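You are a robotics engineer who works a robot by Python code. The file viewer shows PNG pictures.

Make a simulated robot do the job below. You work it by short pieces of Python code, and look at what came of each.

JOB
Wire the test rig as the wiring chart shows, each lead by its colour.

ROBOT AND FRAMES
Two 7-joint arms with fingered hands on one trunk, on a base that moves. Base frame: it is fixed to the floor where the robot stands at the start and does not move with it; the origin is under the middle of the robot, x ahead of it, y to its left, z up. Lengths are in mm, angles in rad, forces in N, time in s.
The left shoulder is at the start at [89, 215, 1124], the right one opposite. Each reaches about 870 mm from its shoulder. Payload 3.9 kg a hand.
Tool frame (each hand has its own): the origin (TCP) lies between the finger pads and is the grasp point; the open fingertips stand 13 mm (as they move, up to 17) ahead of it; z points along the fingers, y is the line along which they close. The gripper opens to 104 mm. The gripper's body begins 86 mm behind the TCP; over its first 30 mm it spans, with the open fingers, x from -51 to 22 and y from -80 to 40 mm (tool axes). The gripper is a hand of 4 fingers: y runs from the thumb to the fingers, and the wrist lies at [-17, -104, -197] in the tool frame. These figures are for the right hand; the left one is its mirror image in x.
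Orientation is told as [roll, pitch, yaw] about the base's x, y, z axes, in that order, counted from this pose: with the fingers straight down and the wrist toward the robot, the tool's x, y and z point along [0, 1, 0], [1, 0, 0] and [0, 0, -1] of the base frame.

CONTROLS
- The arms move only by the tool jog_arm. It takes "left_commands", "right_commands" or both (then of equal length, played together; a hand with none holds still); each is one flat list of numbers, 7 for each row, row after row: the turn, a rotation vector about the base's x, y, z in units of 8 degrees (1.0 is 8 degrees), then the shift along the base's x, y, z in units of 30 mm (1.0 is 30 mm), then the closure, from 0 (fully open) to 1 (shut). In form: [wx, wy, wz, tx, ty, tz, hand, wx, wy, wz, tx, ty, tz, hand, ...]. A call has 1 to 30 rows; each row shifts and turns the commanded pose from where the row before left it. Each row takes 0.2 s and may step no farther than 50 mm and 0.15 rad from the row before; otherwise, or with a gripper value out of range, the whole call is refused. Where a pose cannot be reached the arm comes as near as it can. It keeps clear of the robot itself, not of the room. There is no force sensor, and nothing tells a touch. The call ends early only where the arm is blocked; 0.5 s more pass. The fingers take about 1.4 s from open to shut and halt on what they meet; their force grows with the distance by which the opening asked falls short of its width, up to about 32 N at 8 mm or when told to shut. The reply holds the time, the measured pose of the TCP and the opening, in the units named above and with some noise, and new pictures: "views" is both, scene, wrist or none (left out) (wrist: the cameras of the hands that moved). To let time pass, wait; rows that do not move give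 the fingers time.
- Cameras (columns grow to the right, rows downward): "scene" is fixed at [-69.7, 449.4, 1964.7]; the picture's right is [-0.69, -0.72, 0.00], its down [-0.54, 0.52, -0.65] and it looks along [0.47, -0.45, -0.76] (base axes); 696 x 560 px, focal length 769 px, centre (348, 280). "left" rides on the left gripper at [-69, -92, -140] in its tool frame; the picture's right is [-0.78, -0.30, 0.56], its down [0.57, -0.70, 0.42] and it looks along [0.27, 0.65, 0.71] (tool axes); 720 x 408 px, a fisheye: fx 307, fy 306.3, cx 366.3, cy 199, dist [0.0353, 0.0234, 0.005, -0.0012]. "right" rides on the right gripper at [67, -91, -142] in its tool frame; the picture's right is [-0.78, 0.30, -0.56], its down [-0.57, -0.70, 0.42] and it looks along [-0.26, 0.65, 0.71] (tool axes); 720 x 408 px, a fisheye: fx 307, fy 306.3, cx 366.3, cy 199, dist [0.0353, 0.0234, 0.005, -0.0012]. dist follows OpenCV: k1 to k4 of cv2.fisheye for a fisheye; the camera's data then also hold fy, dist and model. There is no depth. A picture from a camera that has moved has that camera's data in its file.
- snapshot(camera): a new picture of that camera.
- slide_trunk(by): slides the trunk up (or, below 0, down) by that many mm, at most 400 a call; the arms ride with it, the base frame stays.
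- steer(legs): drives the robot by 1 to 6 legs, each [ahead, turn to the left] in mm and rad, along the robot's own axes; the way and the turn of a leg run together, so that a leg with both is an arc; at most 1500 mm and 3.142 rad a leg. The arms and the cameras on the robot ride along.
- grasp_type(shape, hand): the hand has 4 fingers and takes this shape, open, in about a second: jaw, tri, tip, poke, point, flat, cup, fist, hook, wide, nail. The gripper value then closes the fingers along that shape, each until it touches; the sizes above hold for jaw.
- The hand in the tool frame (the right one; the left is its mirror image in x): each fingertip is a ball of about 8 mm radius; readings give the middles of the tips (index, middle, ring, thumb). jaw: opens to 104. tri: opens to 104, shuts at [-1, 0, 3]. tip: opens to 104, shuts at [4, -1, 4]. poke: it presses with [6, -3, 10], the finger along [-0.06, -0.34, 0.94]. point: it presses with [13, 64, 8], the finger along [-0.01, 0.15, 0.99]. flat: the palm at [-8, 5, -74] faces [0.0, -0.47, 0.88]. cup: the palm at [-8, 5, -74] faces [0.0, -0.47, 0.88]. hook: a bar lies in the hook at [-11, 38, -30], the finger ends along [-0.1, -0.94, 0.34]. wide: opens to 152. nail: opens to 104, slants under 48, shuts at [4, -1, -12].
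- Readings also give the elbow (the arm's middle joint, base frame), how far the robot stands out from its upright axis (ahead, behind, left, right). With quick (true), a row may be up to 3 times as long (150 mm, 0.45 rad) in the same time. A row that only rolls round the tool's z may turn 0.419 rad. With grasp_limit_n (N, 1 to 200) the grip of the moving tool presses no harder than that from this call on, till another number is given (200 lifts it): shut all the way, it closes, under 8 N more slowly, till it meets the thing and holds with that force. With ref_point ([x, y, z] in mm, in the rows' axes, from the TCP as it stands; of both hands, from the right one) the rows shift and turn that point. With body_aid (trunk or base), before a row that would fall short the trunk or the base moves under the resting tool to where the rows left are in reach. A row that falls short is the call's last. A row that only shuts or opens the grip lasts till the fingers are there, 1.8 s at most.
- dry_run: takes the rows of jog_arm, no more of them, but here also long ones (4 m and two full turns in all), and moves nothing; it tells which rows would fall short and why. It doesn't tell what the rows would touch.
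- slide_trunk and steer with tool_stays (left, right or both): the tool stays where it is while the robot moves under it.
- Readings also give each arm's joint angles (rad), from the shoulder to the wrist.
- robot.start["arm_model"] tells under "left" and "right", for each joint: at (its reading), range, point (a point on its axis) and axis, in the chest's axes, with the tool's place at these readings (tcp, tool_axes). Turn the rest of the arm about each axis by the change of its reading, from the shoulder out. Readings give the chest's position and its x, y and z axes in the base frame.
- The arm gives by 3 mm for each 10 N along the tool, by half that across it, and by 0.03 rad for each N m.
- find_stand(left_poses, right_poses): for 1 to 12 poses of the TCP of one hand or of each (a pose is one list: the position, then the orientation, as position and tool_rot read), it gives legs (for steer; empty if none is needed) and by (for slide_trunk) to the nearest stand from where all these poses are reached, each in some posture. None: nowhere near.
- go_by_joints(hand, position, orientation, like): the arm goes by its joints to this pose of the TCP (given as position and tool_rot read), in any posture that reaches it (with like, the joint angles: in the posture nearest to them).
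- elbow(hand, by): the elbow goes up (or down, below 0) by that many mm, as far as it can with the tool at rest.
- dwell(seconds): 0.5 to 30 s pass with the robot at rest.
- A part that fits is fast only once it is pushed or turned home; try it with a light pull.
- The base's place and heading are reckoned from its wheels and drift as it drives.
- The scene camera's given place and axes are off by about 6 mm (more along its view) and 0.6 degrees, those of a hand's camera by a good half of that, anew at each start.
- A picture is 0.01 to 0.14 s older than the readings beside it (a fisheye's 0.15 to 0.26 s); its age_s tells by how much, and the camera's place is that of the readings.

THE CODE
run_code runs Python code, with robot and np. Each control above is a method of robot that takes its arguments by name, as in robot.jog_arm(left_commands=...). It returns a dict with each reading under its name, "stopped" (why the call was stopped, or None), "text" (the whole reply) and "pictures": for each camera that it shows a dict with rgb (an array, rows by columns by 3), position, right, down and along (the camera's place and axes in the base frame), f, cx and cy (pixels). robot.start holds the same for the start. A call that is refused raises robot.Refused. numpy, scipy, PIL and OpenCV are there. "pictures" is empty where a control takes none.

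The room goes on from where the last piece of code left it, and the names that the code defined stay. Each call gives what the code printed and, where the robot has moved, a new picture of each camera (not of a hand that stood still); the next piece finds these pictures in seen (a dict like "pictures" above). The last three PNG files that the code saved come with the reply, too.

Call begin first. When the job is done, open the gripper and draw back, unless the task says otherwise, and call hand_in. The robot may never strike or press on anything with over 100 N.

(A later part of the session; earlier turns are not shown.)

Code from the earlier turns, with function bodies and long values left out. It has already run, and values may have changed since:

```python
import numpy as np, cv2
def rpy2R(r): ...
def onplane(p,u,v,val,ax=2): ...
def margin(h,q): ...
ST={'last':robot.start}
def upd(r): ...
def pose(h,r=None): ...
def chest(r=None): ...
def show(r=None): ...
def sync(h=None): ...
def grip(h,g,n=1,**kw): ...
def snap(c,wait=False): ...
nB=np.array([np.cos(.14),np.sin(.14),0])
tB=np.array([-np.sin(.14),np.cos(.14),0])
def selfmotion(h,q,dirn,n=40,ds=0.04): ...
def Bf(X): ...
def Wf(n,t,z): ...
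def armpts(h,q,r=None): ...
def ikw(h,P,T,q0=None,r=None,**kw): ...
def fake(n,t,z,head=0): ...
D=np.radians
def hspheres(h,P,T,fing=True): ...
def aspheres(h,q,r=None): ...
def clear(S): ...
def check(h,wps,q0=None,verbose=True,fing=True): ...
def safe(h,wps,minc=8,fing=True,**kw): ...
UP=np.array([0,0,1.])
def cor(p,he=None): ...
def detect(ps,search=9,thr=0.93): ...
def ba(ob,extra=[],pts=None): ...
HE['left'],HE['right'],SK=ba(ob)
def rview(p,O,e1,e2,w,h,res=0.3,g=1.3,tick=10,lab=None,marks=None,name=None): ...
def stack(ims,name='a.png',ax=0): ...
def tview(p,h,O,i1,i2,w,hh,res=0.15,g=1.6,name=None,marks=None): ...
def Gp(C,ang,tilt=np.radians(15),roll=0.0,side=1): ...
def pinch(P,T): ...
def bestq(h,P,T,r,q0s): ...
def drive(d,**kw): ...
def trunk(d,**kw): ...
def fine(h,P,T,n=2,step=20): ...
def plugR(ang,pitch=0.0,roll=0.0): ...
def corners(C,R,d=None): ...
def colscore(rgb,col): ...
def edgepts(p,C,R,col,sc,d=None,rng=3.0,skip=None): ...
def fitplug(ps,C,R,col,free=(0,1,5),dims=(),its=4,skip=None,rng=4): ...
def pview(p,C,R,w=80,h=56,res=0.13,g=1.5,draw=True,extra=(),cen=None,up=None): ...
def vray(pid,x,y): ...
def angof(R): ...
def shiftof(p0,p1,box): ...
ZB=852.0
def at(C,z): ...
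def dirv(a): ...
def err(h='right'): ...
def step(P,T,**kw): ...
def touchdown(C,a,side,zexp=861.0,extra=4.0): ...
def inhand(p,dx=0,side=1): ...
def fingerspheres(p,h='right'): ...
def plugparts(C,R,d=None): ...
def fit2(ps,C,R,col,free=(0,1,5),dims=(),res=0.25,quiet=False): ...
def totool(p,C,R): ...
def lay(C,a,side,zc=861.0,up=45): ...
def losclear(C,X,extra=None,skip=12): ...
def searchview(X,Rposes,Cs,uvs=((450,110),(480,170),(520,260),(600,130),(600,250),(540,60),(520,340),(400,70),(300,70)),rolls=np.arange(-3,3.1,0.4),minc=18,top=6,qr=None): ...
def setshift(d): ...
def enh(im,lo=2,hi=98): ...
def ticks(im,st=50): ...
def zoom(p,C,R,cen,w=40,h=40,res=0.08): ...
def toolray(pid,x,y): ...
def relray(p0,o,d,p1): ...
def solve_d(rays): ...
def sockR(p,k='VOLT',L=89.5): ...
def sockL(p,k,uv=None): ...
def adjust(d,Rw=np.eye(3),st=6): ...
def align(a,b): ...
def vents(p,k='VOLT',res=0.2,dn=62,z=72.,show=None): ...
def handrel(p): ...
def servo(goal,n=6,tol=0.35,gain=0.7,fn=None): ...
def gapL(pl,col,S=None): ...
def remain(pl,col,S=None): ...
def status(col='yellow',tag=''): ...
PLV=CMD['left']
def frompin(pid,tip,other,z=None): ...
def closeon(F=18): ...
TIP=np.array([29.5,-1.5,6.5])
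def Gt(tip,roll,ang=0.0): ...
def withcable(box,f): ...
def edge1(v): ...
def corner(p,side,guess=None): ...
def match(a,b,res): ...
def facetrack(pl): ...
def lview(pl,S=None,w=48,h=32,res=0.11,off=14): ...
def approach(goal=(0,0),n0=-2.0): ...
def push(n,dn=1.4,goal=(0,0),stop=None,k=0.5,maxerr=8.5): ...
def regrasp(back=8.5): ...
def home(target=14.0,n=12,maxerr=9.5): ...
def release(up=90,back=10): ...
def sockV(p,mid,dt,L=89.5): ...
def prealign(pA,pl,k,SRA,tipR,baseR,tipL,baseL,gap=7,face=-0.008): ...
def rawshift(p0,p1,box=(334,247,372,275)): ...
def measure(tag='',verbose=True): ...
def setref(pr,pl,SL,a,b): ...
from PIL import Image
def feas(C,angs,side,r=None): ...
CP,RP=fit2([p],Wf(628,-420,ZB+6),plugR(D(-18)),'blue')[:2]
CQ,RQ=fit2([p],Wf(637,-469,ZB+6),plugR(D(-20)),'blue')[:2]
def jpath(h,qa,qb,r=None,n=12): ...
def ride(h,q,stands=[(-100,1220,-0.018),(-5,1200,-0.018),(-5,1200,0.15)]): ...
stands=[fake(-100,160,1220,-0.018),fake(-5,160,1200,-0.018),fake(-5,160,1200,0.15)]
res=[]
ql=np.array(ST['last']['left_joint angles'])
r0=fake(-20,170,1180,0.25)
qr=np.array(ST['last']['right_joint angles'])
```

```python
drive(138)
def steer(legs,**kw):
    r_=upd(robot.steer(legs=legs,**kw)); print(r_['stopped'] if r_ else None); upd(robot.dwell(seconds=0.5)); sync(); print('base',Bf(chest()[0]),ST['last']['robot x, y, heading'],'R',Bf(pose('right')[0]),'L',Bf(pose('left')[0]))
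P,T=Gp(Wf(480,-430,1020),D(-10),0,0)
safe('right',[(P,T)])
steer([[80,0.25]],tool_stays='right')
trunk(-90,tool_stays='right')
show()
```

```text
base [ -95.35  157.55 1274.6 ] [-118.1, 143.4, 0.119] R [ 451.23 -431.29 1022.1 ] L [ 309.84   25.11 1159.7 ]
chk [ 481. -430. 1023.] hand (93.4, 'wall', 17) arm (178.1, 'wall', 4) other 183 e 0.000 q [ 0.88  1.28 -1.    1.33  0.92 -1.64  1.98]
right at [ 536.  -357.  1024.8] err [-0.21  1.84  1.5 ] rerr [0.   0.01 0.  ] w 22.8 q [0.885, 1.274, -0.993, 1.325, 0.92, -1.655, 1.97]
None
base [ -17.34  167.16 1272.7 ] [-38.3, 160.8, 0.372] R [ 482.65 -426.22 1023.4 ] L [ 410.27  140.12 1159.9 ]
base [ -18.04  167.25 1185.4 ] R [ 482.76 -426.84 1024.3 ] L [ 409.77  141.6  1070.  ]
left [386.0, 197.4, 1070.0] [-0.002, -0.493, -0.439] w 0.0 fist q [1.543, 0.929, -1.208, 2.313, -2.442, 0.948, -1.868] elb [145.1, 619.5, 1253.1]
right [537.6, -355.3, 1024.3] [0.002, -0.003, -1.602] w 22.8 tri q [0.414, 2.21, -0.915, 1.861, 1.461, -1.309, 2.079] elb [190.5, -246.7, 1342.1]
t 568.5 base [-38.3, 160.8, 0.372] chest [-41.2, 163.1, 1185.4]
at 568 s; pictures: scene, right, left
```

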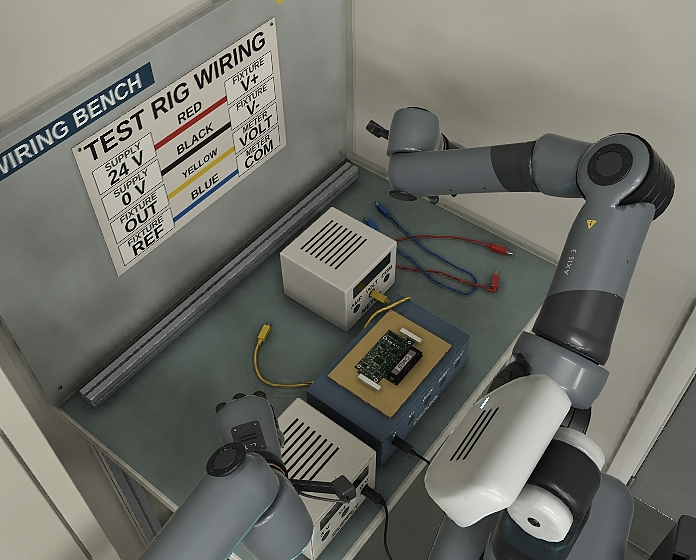

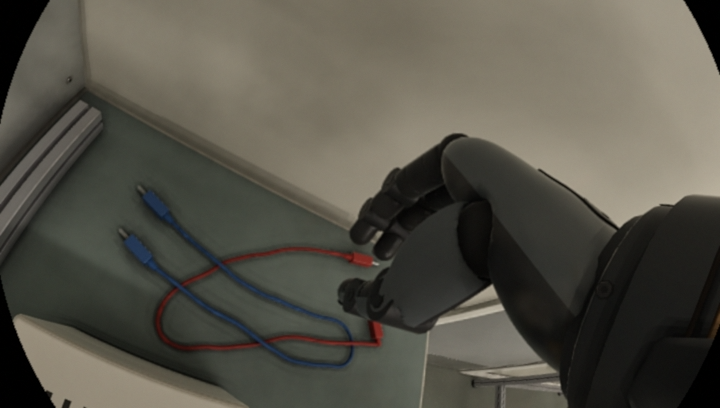

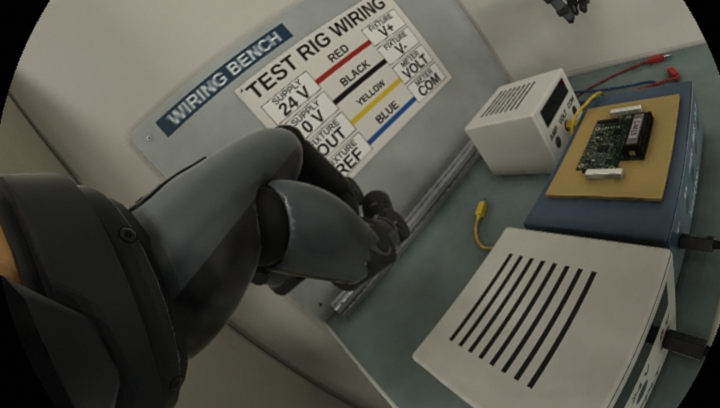

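```python
grip('right',0.76)
P,T=Gp(at(CP,985)-25*nB-15*tB,D(-15),0,0)
safe('right',[(P,T)])
p=snap('right',True)
CP,RP=fit2([p],CP,RP,'blue')[:2]
CQ,RQ=fit2([p],CQ,RQ,'blue')[:2]
rview(cor(p),Wf(600,-400,ZB+6),-tB,-nB,200,160,res=0.22,name='/tmp/a.png')
check('right',[Gp(at(CP,915),D(-15),0,0),Gp(at(CP,860),D(-15),0,0)],fing=False)
```

```text
right grip 0.76 w 24.3 tips [[8.8, 19.9, 3.6], [-10.7, 19.8, 3.8], [-31.0, -7.2, -54.0], [-0.4, -21.3, 3.0]]
chk [ 600. -434.  988.] hand (58.9, 'back', 7) arm (110.4, 'back', 14) other 203 e 0.000 q [ 0.64  1.54 -0.77  1.23  1.05 -1.67  1.93]
right at [ 654.5 -347.   988.2] err [-0.04 -1.08 -0.1 ] rerr [-0.  0.  0.] w 24.6 q [0.639, 1.545, -0.766, 1.244, 1.047, -1.665, 1.937]
fit2 [ 629.9 -419.9  858. ] ang -18.9 pitch 0.0 rms 0.124 {}
fit2 [ 637.6 -469.2  858. ] ang -18.8 pitch 0.0 rms 0.123 {}
chk [ 631. -420.  918.] hand (28.0, 'back', 7) arm (79.5, 'back', 14) other 191 e 0.000 q [ 0.71  1.33 -0.85  1.02  0.95 -1.59  1.94]
chk [ 631. -420.  863.] hand (5.2, 'met', 1) arm (43.9, 'met', 14) other 187 e 0.000 q [ 0.69  1.24 -0.89  0.92  0.92 -1.49  1.96]
at 571 s; pictures: scene, right, a.png
```

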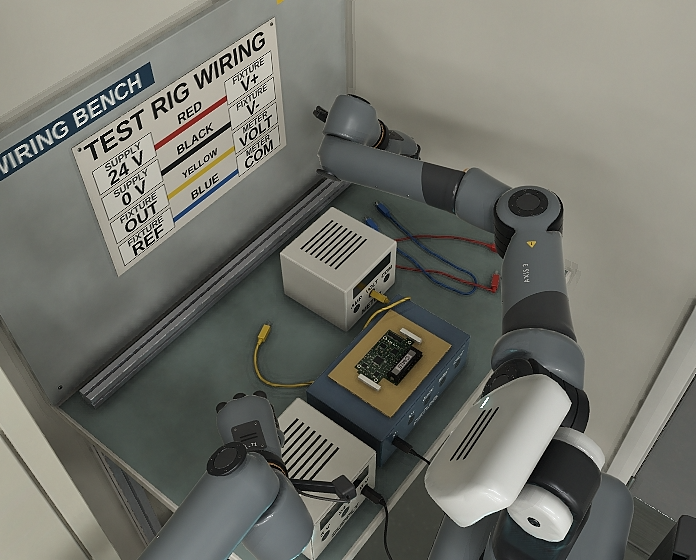

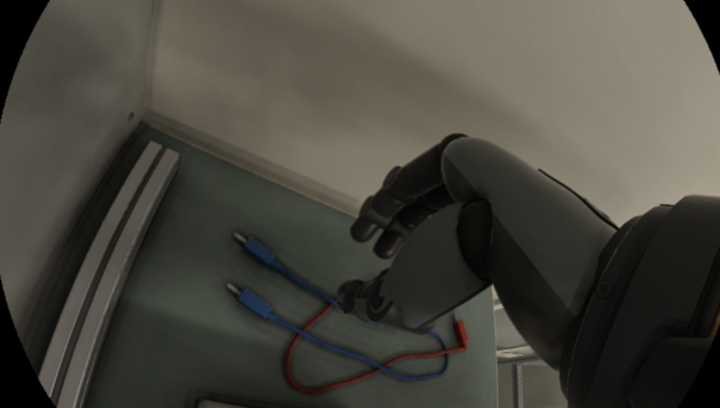

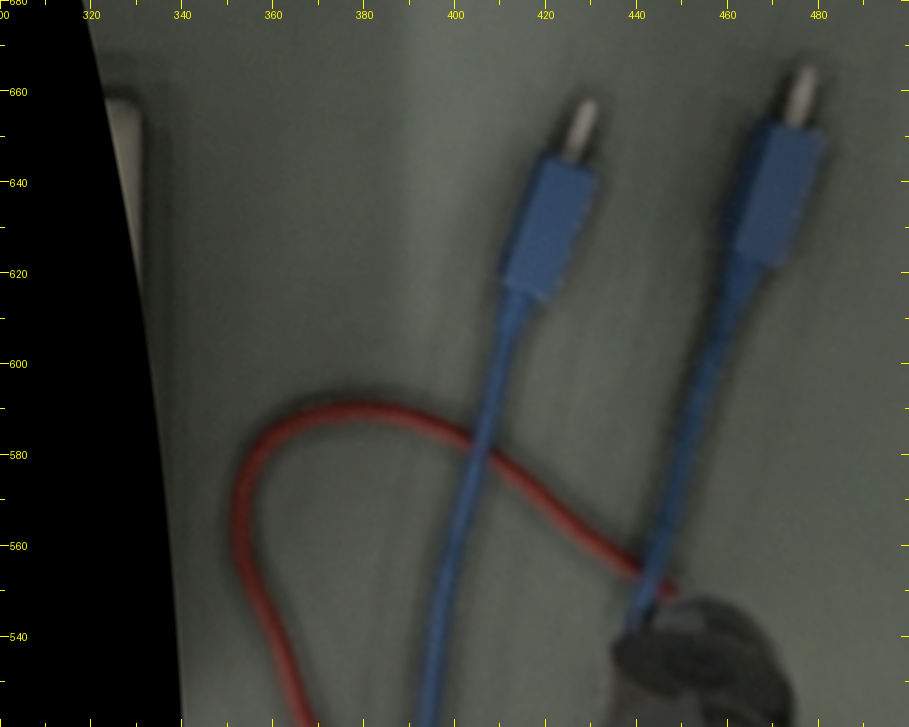

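```python
pc=cor(p)
for uv in [(143,122),(178,153),(100,250),(140,128),(60,250),(20,345)]:
    print(uv,Bf(onplane(pc,*uv,ZB)) if False else Bf(onplane(pc,uv[0],uv[1],ZB)))
print(Bf(np.array(p['position'])))
rview(pc,Wf(700,-450,ZB),-tB,-nB,260,260,res=0.3,g=1.8,name='/tmp/a.png')
```

```text
(143, 122) [ 798.01 -555.48  852.  ]
(178, 153) [ 747.85 -538.62  852.  ]
(100, 250) [ 771.54 -420.05  852.  ]
(140, 128) [ 796.86 -547.24  852.  ]
(60, 250) [ 803.05 -406.76  852.  ]
(20, 345) [ 802.13 -327.33  852.  ]
[ 688.18 -362.98 1130.3 ]
at 571 s; pictures: a.png
```

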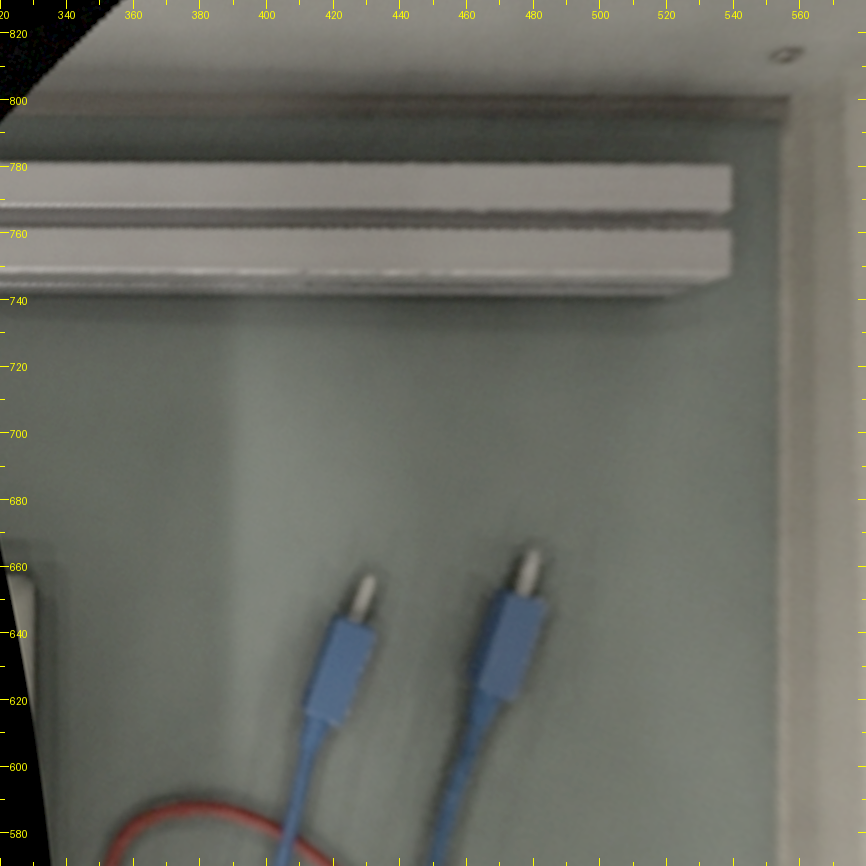

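```python
a=D(-17)
safe('right',[Gp(at(CP,915),a,0,0)])
p=snap('right',True)
CP,RP=fit2([p],CP,RP,'blue')[:2]
im1=pview(p,CP,RP)
stack([im1],'/tmp/a.png')
```

```text
chk [ 631. -420.  918.] hand (25.6, 'back', 7) arm (75.9, 'back', 14) other 189 e 0.000 q [ 0.73  1.31 -0.86  0.99  0.94 -1.6   1.96]
right at [ 683.2 -328.3  919. ] err [-0.01 -0.27  0.7 ] rerr [-0.  0.  0.] w 24.6 q [0.719, 1.314, -0.838, 1.005, 0.939, -1.613, 1.957]
fit2 [ 630.2 -419.1  858. ] ang -17.8 pitch 0.0 rms 0.096 {}
at 573 s; pictures: scene, right, a.png
```

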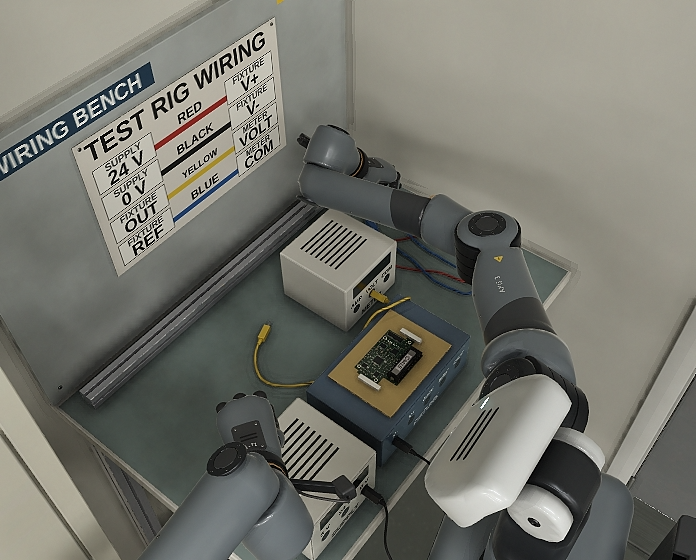

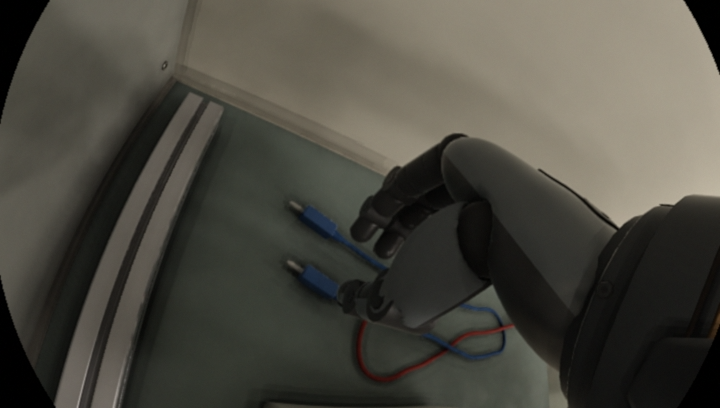

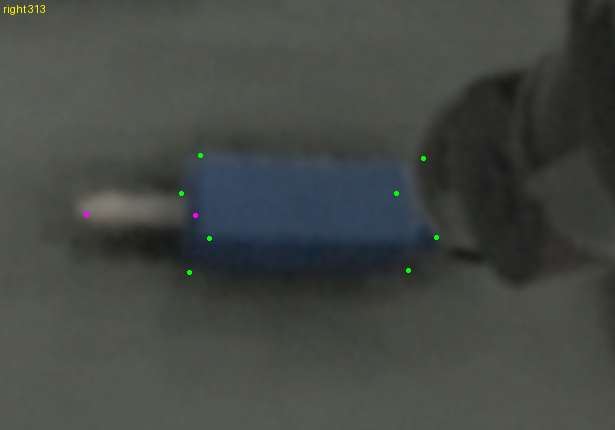

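```python
a=D(-18.5); C=CP+0.6*dirv(a)-0.3*tB
touchdown(C-1.9*dirv(a),a,1,860)
p=snap('right',True)
stack([pview(p,*inhand(p,1.8,1))],'/tmp/a.png')
```

```text
off [-0.4  1.6  0.4] log [(3.0, 0.2), (1.5, -0.8), (0.0, 0.3), (-1.5, 1.6), (-3.0, 3.0)] contact z 860.0
at 581 s; pictures: scene, right, a.png
```

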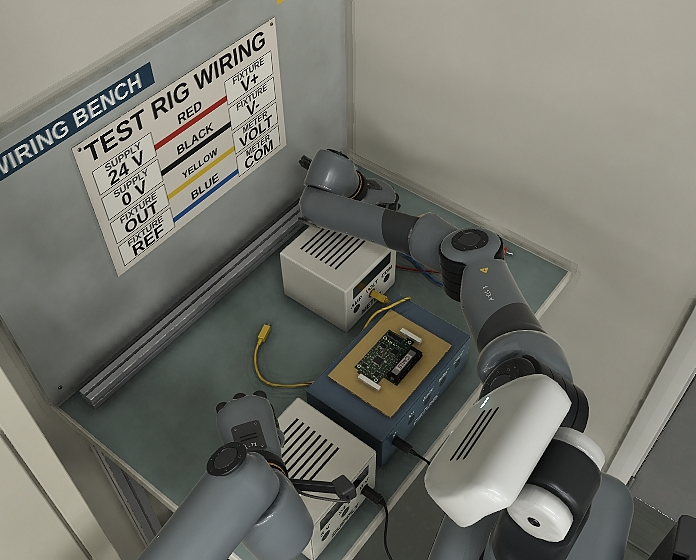

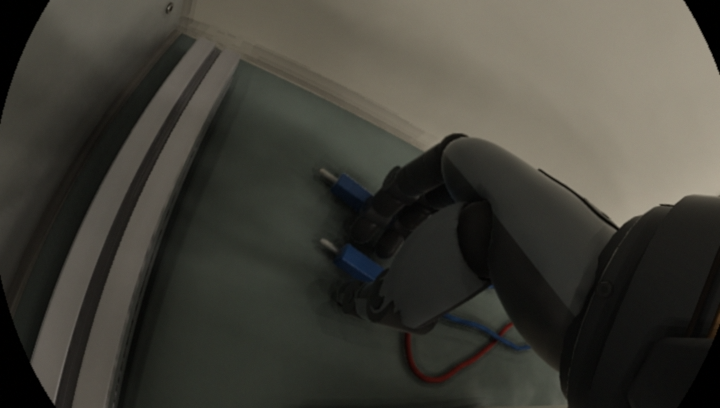

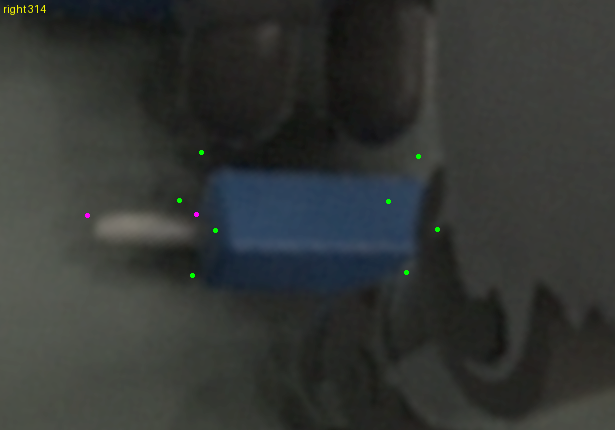

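```python
closeon()
p=snap('right',True)
stack([pview(p,*inhand(p,1.8,1))],'/tmp/a.png')
```

```text
right grip 1.0 w 7.0 tips [[8.3, 10.8, 3.6], [-10.9, 11.1, 3.5], [-29.7, -7.5, -59.8], [0.9, -14.4, 3.4]]
right grip 1.0 w 6.8 tips [[7.8, 9.8, 4.5], [-10.5, 10.1, 4.0], [-30.1, -4.8, -63.7], [-0.7, -13.8, 2.1]]
at 586 s; pictures: scene, right, a.png
```

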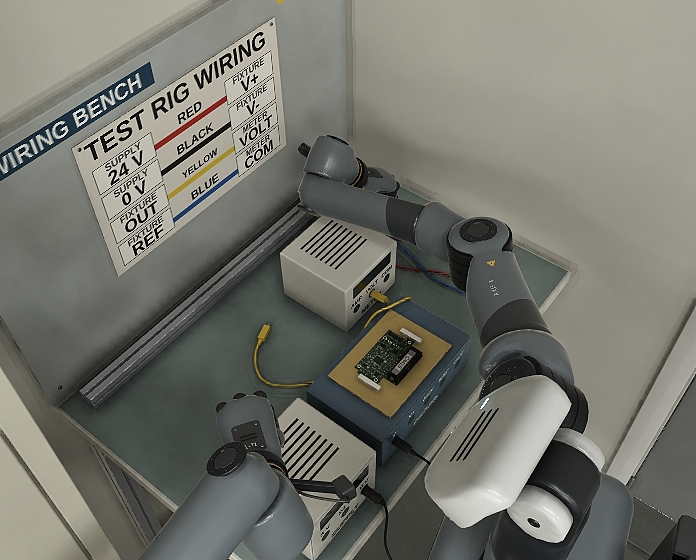

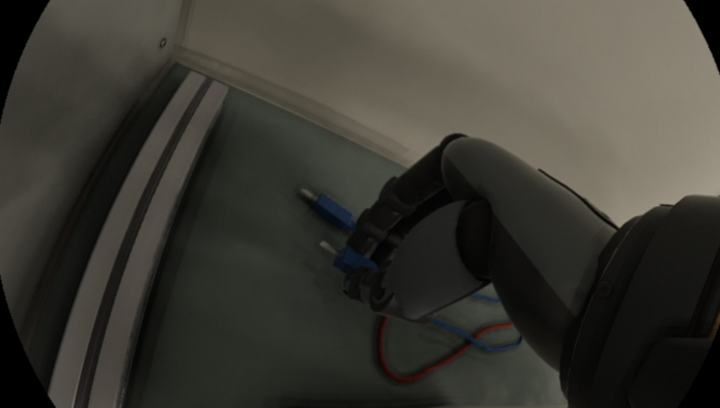

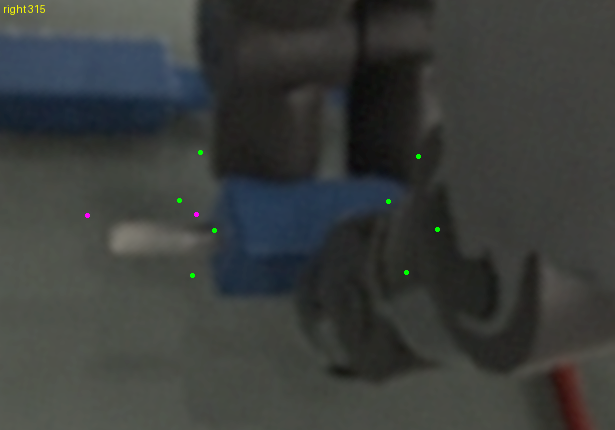

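```python
safe('right',[Gp(Wf(600,-425,935),D(-15),0,0),Gp(Wf(530,-415,990),D(-10),0,0),Gp(Wf(470,-395,1010),D(-5),0,0)],step=20)
```

```text
chk [ 601. -425.  938.] hand (41.1, 'back', 7) arm (91.5, 'back', 14) other 195 e 0.000 q [ 0.58  1.49 -0.78  1.25  1.03 -1.61  2.  ]
chk [ 531. -415.  993.] hand (66.4, 'met', 15) arm (129.1, 'back', 14) other 207 e 0.000 q [ 0.3   1.96 -0.7   1.7   1.33 -1.45  2.09]
chk [ 471. -395. 1013.] hand (70.6, 'met', 22) arm (180.5, 'met', 14) other 216 e 0.000 q [ 0.29  2.33 -0.86  2.01  1.49 -1.18  2.13]
right at [ 520.5 -323.3 1014. ] err [-0.92  2.2   0.7 ] rerr [ 0. -0.  0.] w 6.8 q [0.342, 2.316, -0.887, 2.014, 1.477, -1.203, 2.115]
at 589 s; pictures: scene, right
```

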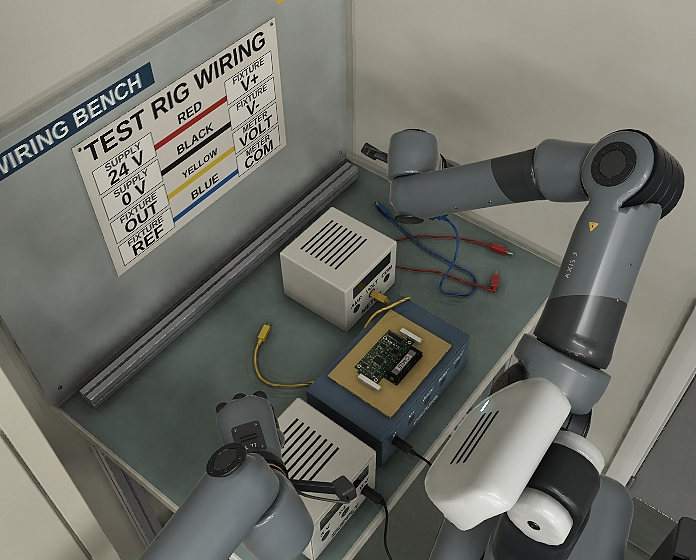

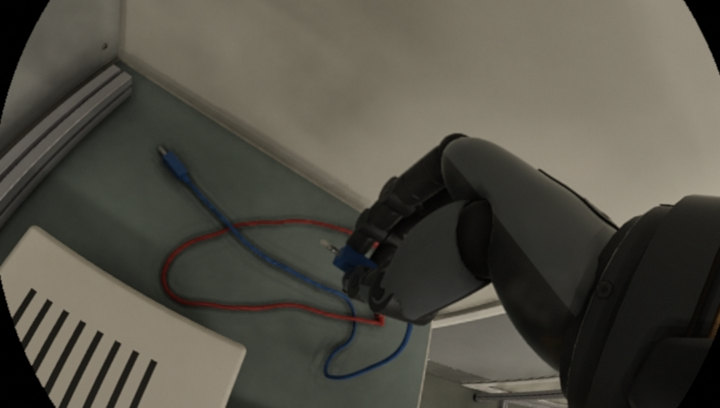

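```python
trunk(40,tool_stays='right')
steer([[-85,-0.25]],tool_stays='right')
show()
check('right',[Gt(SK['COM']-75*nB-50*tB+90*UP,D(25)),Gt(SK['COM']-75*nB,D(45))])
check('left',[(Wf(390,60,1080),rpy2R([0,-0.3,-0.4])),(Wf(470,-40,1050),PLV[1]),PLV])
```

```text
base [ -16.45  167.03 1223.1 ] R [ 470.7  -393.43 1014.9 ] L [ 408.3  140.5 1111.6]
None
base [-105.39  156.54 1221.9 ] [-127.1, 142.2, 0.129] R [ 469.21 -394.03 1014.4 ] L [ 302.79   24.59 1110.3 ]
left [296.4, 66.6, 1110.3] [0.0, -0.491, -0.691] w 0.0 fist q [1.552, 0.93, -1.201, 2.307, -2.419, 0.944, -1.88] elb [167.6, 540.2, 1289.9]
right [519.6, -324.7, 1014.4] [-0.002, 0.0, -1.518] w 4.6 tri q [0.808, 1.318, -0.82, 1.513, 0.88, -1.77, 1.943] elb [155.9, -305.5, 1198.4]
t 594.6 base [-127.1, 142.2, 0.129] chest [-126.2, 140.3, 1221.9]
chk [ 401. -345.  988.] hand (72.7, 'met', 22) arm (149.9, 'wall', 4) other 190 e 0.000 q [ 0.46  1.59 -0.54  1.77  1.4  -1.53  1.89]
chk [ 401. -297.  897.] hand (22.8, 'bench', 13) arm (142.0, 'met', 14) other 206 e 0.000 q [ 0.36  1.42 -0.54  1.62  1.58 -1.36  1.76]
chk [ 390.   60. 1080.] hand (114.2, 'sup', 16) arm (22.1, 'cab', 9) other 193 e 0.000 q [ 1.57  0.88 -1.27  2.03 -2.26  1.06 -1.94]
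chk [ 470.  -40. 1050.] hand (98.6, 'pcb2', 16) arm (1.3, 'cab', 8) other 161 e 0.000 q [ 1.57  0.42 -1.26  1.43 -2.27  1.13 -1.77]
chk [512. -51. 928.] hand (26.0, 'fix', 16) arm (7.9, 'cab', 6) other 159 e 0.000 q [ 1.43  0.24 -1.37  1.12 -2.41  0.9  -1.78]
at 595 s; pictures: scene, left
```

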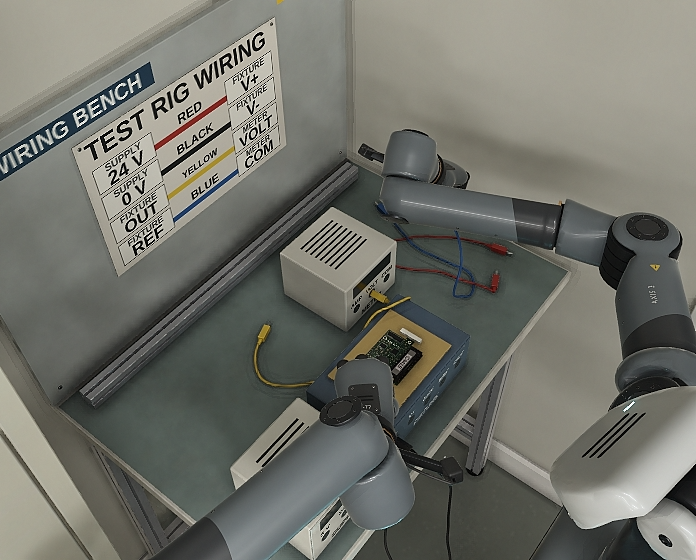

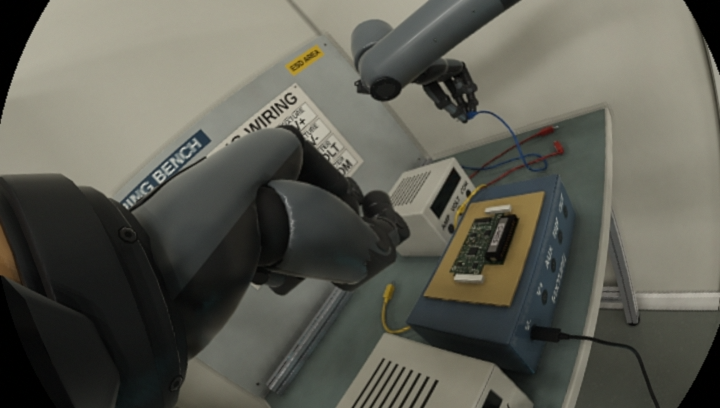

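```python
p=snap('right',True); print(ST['last']['right_grip_width'],ST['last']['right_fingertips'])
stack([pview(p,*inhand(p,1.8,1))],'/tmp/a.png')
ql=np.array(ST['last']['left_joint angles'])
for nm,(Pn,Tn),qq in [('now',pose('left'),ql),('mid',(Wf(440,-40,1050),PLV[1]),np.array([1.57,0.42,-1.26,1.43,-2.27,1.13,-1.77])),('PLV',PLV,np.array([1.43,0.24,-1.37,1.12,-2.41,0.9,-1.78]))]:
    q1,e=ikw('left',Pn,Tn,qq); print(nm,e)
    for q in selfmotion('left',q1,-1,n=40)[::-8]+[q1]+selfmotion('left',q1,1,n=40)[7::8]:
        print(q.round(2),Bf(armpts('left',q)[0][3]).round(0),clear(aspheres('left',q)))
```

```text
4.6 [[7.0, 9.9, 4.8], [-10.5, 10.1, 4.0], [-30.1, -4.8, -63.7], [0.1, -13.2, 2.9]]
now 3.737370335691765e-05
[ 0.65  0.37 -0.56  2.3  -2.63  1.35 -2.74] [ 175.  444. 1022.] (92.8, 'cab', 9)
[ 0.8   0.53 -0.65  2.3  -2.56  1.27 -2.55] [ 205.  475. 1069.] (72.1, 'cab', 9)
[ 0.97  0.67 -0.76  2.3  -2.5   1.19 -2.37] [ 226.  497. 1124.] (58.0, 'cab', 9)
[ 1.15  0.79 -0.89  2.3  -2.46  1.1  -2.2 ] [ 238.  509. 1181.] (50.7, 'cab', 9)
[ 1.35  0.87 -1.04  2.3  -2.43  1.02 -2.04] [ 242.  513. 1237.] (49.5, 'cab', 9)
[ 1.55  0.93 -1.2   2.3  -2.42  0.94 -1.88] [ 240.  508. 1290.] (53.0, 'cab', 4)
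[ 1.76  0.95 -1.37  2.3  -2.43  0.87 -1.72] [ 232.  498. 1339.] (61.4, 'cab', 4)
[ 1.96  0.94 -1.54  2.31 -2.45  0.8  -1.55] [ 218.  481. 1384.] (73.9, 'cab', 9)
[ 2.15  0.9  -1.69  2.31 -2.5   0.75 -1.36] [ 200.  459. 1425.] (90.7, 'cab', 9)
[ 2.34  0.84 -1.83  2.32 -2.55  0.7  -1.16] [ 177.  432. 1461.] (111.5, 'cab', 8)
[ 2.5   0.76 -1.94  2.32 -2.63  0.66 -0.94] [ 151.  401. 1489.] (137.6, 'cab', 7)
mid 3.563559350052372e-05
[ 1.02  0.14 -0.69  1.6  -2.82  1.49 -2.17] [ 238.  349. 1091.] (52.1, 'cab', 6)
[ 1.16  0.25 -0.83  1.58 -2.67  1.43 -2.02] [ 258.  366. 1132.] (28.9, 'cab', 6)
[ 1.32  0.34 -0.99  1.56 -2.52  1.35 -1.89] [ 272.  376. 1178.] (14.5, 'cab', 6)
[ 1.48  0.41 -1.16  1.54 -2.37  1.26 -1.76] [ 278.  379. 1226.] (8.5, 'cab', 6)
[ 1.58  0.44 -1.27  1.53 -2.29  1.19 -1.69] [ 278.  377. 1256.] (9.0, 'cab', 6)
[ 1.75  0.46 -1.45  1.52 -2.16  1.07 -1.59] [ 272.  367. 1302.] (16.6, 'cab', 6)
[ 1.92  0.45 -1.63  1.51 -2.03  0.95 -1.51] [ 260.  351. 1344.] (33.1, 'cab', 6)
[ 2.08  0.41 -1.81  1.49 -1.9   0.81 -1.43] [ 241.  329. 1382.] (57.6, 'cab', 4)
[ 2.24  0.34 -1.98  1.48 -1.75  0.67 -1.38] [ 217.  302. 1412.] (89.5, 'cab', 4)
[ 2.38  0.26 -2.14  1.47 -1.59  0.53 -1.35] [ 190.  272. 1433.] (127.4, 'cab', 4)
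PLV 2.17255235300995e-05
[ 1.04  0.11 -0.85  1.18 -2.82  1.08 -2.14] [ 236.  337. 1090.] (51.1, 'cab', 7)
[ 1.18  0.18 -1.03  1.16 -2.67  1.02 -2.  ] [ 254.  343. 1125.] (35.1, 'cab', 6)
[ 1.32  0.23 -1.22  1.14 -2.52  0.96 -1.87] [ 266.  342. 1163.] (25.4, 'cab', 6)
[ 1.43  0.24 -1.37  1.12 -2.41  0.9  -1.78] [ 272.  336. 1191.] (24.1, 'cab', 6)
[ 1.57  0.23 -1.57  1.1  -2.26  0.81 -1.67] [ 274.  323. 1228.] (29.8, 'cab', 4)
[ 1.71  0.2  -1.77  1.08 -2.11  0.71 -1.57] [ 269.  304. 1260.] (42.9, 'cab', 4)
[ 1.84  0.15 -1.96  1.07 -1.95  0.61 -1.48] [ 260.  280. 1288.] (64.7, 'cab', 4)
[ 1.96  0.07 -2.15  1.05 -1.78  0.5  -1.42] [ 246.  254. 1309.] (80.1, 'sup', 14)
[ 2.07 -0.02 -2.33  1.04 -1.59  0.38 -1.4 ] [ 229.  229. 1322.] (80.1, 'sup', 14)
at 595 s; pictures: scene, a.png
```

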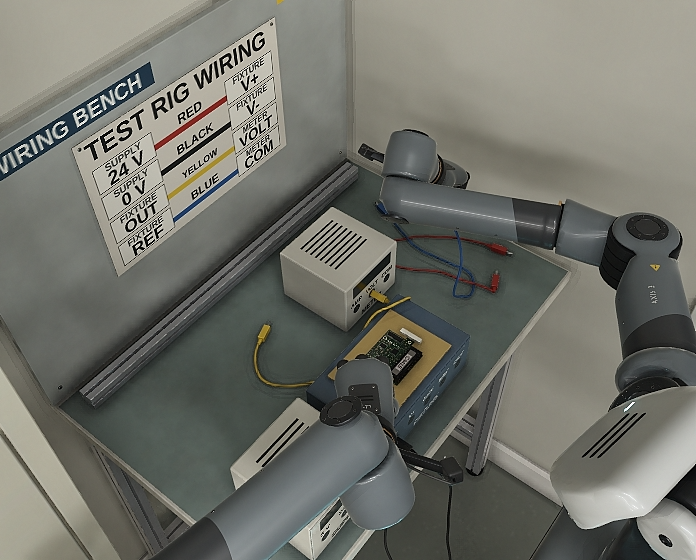

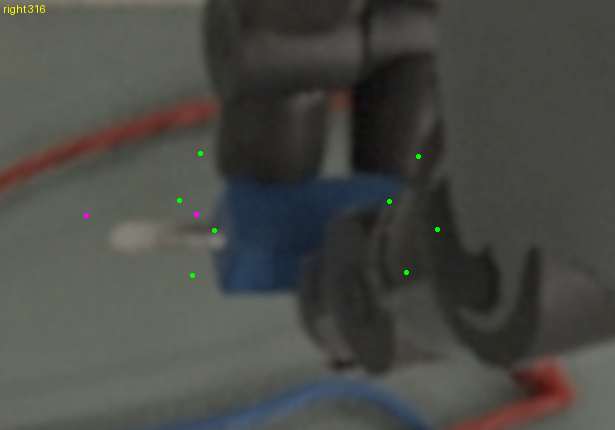

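```python
upd(robot.elbow(hand='left',by=120)); sync(); show()
safe('left',[(Wf(380,10,1090),rpy2R([0,-0.3,-0.4])),(Wf(470,-40,1050),PLV[1]),PLV],minc=18)
safe('right',[Gt(SK['COM']-75*nB-40*tB+90*UP,D(25)),Gt(SK['COM']-75*nB,D(45))],step=20)
```

```text
left [296.4, 66.9, 1110.0] [-0.002, -0.491, -0.691] w 0.0 fist q [2.065, 0.929, -1.616, 2.316, -2.47, 0.773, -1.454] elb [141.7, 493.3, 1402.2]
right [519.6, -324.7, 1014.6] [-0.002, -0.002, -1.518] w 4.5 tri q [0.81, 1.318, -0.82, 1.513, 0.88, -1.77, 1.943] elb [155.9, -305.5, 1198.4]
t 596.6 base [-127.1, 142.2, 0.129] chest [-126.0, 140.6, 1221.7]
chk [ 380.   10. 1090.] hand (124.5, 'sup', 16) arm (56.0, 'cab', 7) other 181 e 0.000 q [ 2.11  0.7  -1.7   1.91 -2.1   0.84 -1.61]
chk [ 470.  -40. 1050.] hand (98.6, 'pcb2', 16) arm (35.4, 'cab', 6) other 161 e 0.000 q [ 1.94  0.42 -1.69  1.4  -1.95  0.86 -1.58]
chk [512. -51. 928.] hand (26.0, 'fix', 16) arm (35.2, 'cab', 6) other 159 e 0.000 q [ 1.73  0.2  -1.79  1.08 -2.09  0.7  -1.56]
left at [512.3  22.9 927.5] err [-1.74  1.48 -0.13] rerr [-0. -0. -0.] w 0.0 q [1.723, 0.206, -1.778, 1.096, -2.112, 0.709, -1.553]
chk [ 401. -335.  988.] hand (72.4, 'met', 22) arm (150.2, 'wall', 4) other 182 e 0.000 q [ 0.46  1.58 -0.54  1.79  1.39 -1.54  1.92]
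chk [ 401. -297.  897.] hand (22.8, 'bench', 13) arm (142.0, 'met', 14) other 198 e 0.000 q [ 0.36  1.42 -0.53  1.62  1.58 -1.36  1.76]
right at [ 439.3 -239.3  896.5] err [ 1.16 -0.69 -0.49] rerr [-0.   -0.   -0.01] w 5.7 q [0.365, 1.431, -0.541, 1.623, 1.581, -1.358, 1.765]
at 602 s; pictures: scene, right, left
```

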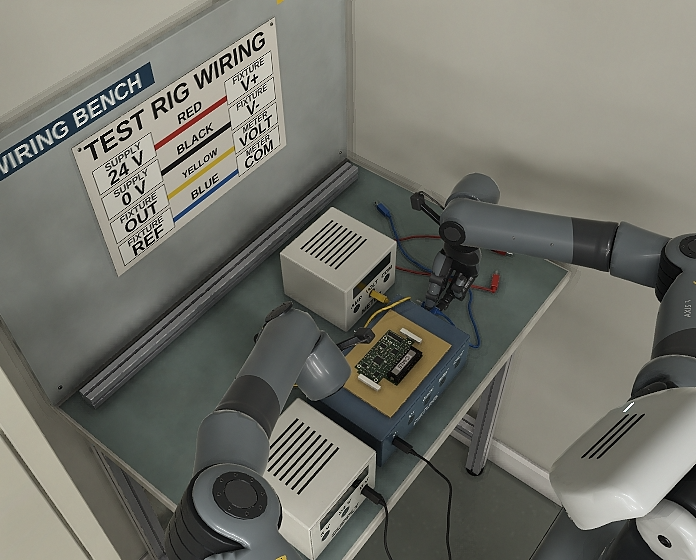

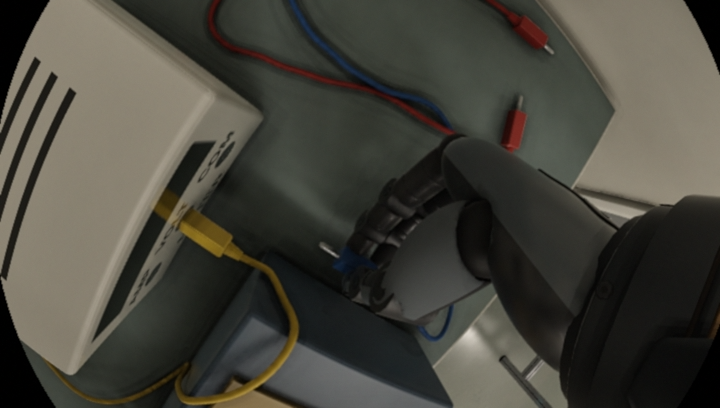

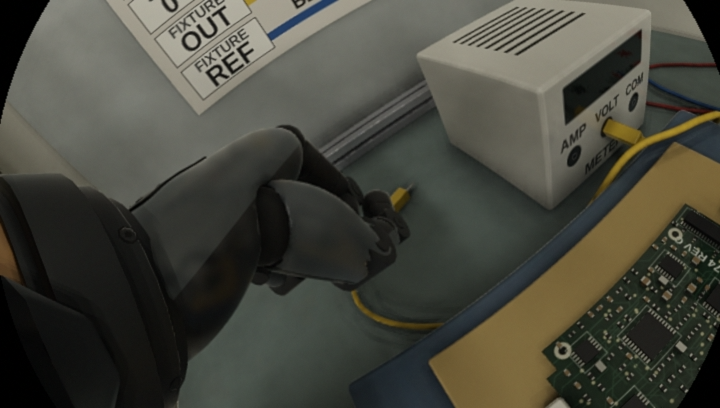

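```python
pA0=snap('right',True); S=SK['COM']
im0=rview(cor(pA0),S,-tB,-UP,70,50,res=0.12,tick=5)
try: print(vents(pA0,'VOLT'),Bf(sockV(pA0,'VOLT',-44.9)),Bf(S))
except Exception as e: print(e)
safe('right',[Gt(S-28*nB,D(45))],step=15,minc=2)
pA=snap('right',True); pl=snap('left')
print(vents(pA,'VOLT'),Bf(sockV(pA,'VOLT',-44.9)), Bf(sockL(pl,'COM')))
stack([im0],'/tmp/a.png')
Cn,Rn=inhand(pA,1.8,1); tip0=pose('right')[0]+pose('right')[1]@TIP
i1=zoom(pA,Cn,Rn,tip0-8*nB); i2=zoom(pl,Cn,Rn,tip0-4*nB,w=48,h=40)
stack([i1,i2],'/tmp/b.png',1)
```

```text
code69:11: RuntimeWarning: invalid value encountered in scalar divide
  g=np.abs(np.gradient(gaussian_filter(row,2)))[sl]; w=np.maximum(g-0.4*g.max(),0); ends.append((w*np.arange(W)[sl]).sum()/w.sum())
[[    nan     nan     nan]
 [    nan     nan     nan]
 [ 552.8  -255.37   92.85]] [nan nan nan] [ 505.  -292.7  891.7]
chk [ 448. -297.  897.] hand (22.8, 'bench', 13) arm (116.7, 'met', 14) other 203 e 0.000 q [ 0.55  1.27 -0.61  1.42  1.51 -1.45  1.71]
right at [ 484.2 -232.1  896.1] err [-0.48 -0.05 -0.89] rerr [-0. -0. -0.] w 5.7 q [0.543, 1.276, -0.602, 1.428, 1.503, -1.445, 1.721]
Traceback (most recent call last):
  File "code145", line 7, in <module>
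    print(vents(pA,'VOLT'),Bf(sockV(pA,'VOLT',-44.9)), Bf(sockL(pl,'COM')))
                                                          ~~~~~^^^^^^^^^^
  File "code66", line 17, in sockL
    if uv is None: uv=finddisc(p,SK[k],k in FIX,10)[0]
                      ~~~~~~~~~~~~~~~~~~~~~~~~~~~~~^^^
TypeError: 'NoneType' object is not subscriptable
at 606 s; pictures: scene, right
```

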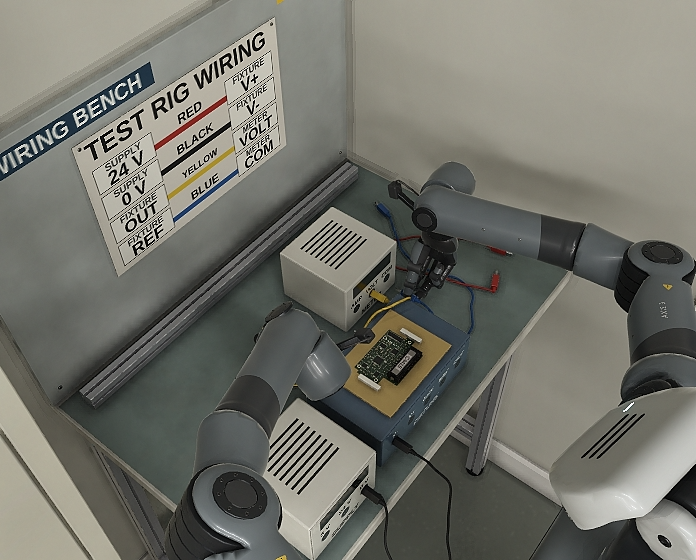

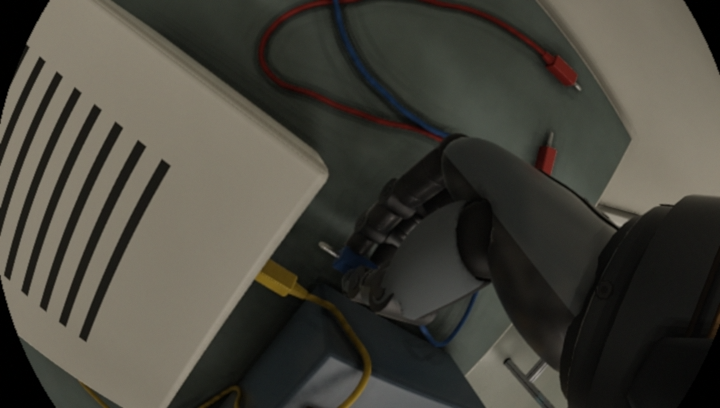

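```python
print(vents(pA,'VOLT'),Bf(sockV(pA,'VOLT',-44.9)))
Image.fromarray(pl['rgb'][0:204,540:720]).resize((900,1020),Image.LANCZOS).save('/tmp/l.png')
stack([im0,rview(cor(pl),S,-tB,-UP,70,50,res=0.12,tick=5)],'/tmp/a.png')
Cn,Rn=inhand(pA,1.8,1); tip0=pose('right')[0]+pose('right')[1]@TIP
i1=zoom(pA,Cn,Rn,tip0-8*nB); i2=zoom(pl,Cn,Rn,tip0-4*nB,w=48,h=40)
stack([i1,i2],'/tmp/b.png',1)
```

```text
[[ 584.5  -256.13   91.46]
 [ 573.4  -256.02   91.52]
 [ 562.2  -255.94   91.52]
 [ 551.   -255.82   91.57]] [ 503.22 -302.63  893.9 ]
at 606 s; pictures: l.png, a.png, b.png
```

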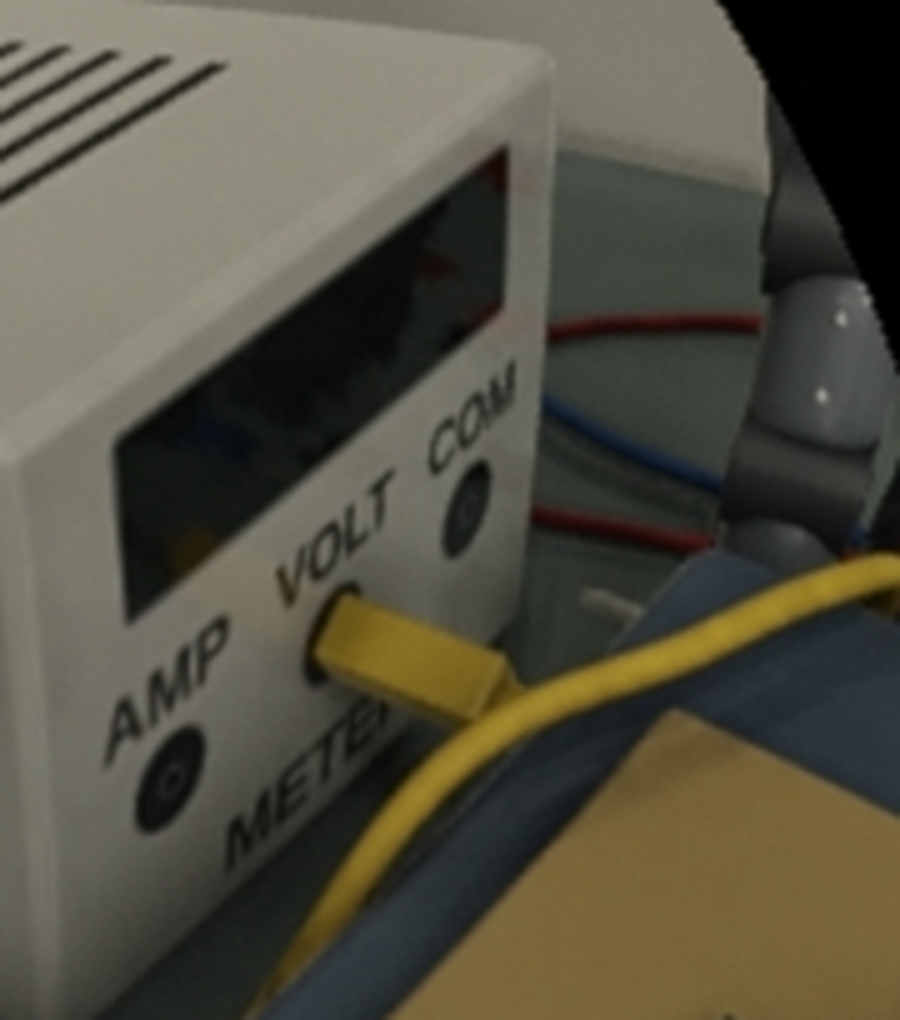

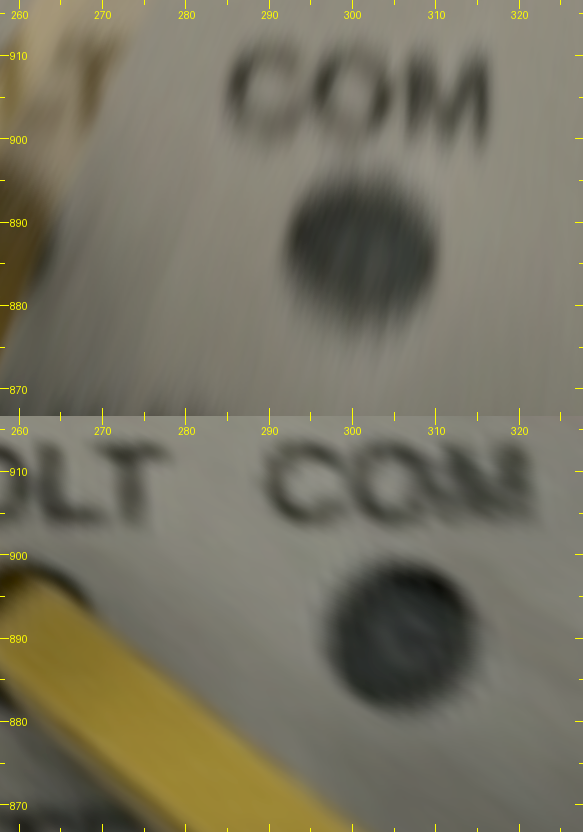

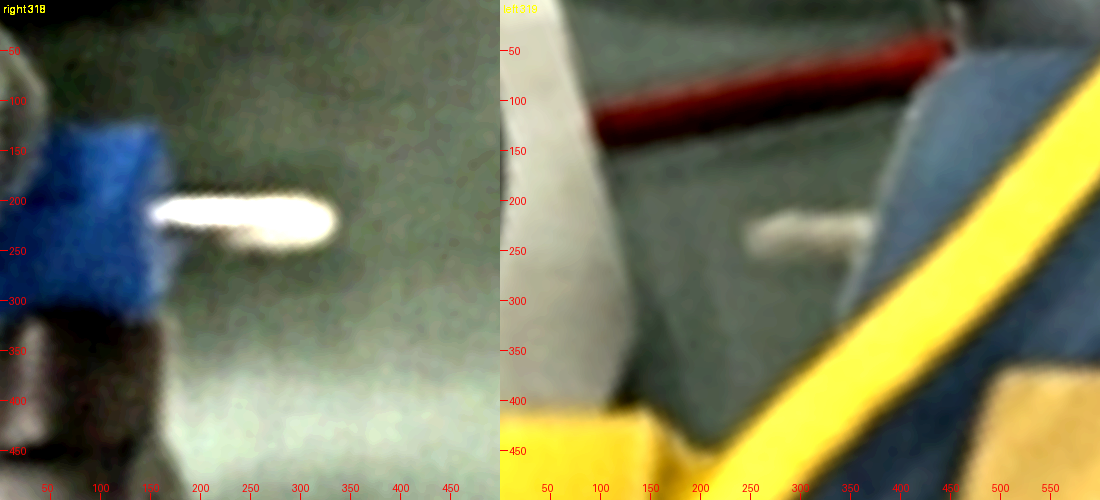

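```python
setshift([1.2,-7.3,0]); S=SK['COM']
safe('right',[Gt(S-14*nB,D(45))],step=8,minc=0)
pA=snap('right',True); pl=snap('left')
print(vents(pA,'VOLT'),Bf(sockV(pA,'VOLT',-44.9)), Bf(sockL(pl,'COM')))
Cn,Rn=inhand(pA,1.8,1); tip0=pose('right')[0]+pose('right')[1]@TIP
i1=zoom(pA,Cn,Rn,tip0-8*nB); i2=zoom(pl,Cn,Rn,tip0-4*nB,w=48,h=40)
stack([i1,i2],'/tmp/b.png',1)
```

```text
chk [ 460. -307.  898.] hand (23.3, 'bench', 13) arm (111.0, 'met', 14) other 211 e 0.000 q [ 0.6   1.23 -0.62  1.32  1.49 -1.47  1.67]
right at [ 497.  -241.9  897.5] err [-1.13 -1.84 -0.49] rerr [-0. -0. -0.] w 5.7 q [0.593, 1.236, -0.618, 1.339, 1.489, -1.464, 1.677]
[[ 583.7  -258.01   89.7 ]
 [ 572.7  -257.89   89.77]
 [ 561.7  -257.81   89.78]
 [ 550.8  -257.71   89.81]] [ 503.73 -303.01  892.99] [ 503.35 -302.43  892.71]
at 607 s; pictures: scene, right, b.png
```

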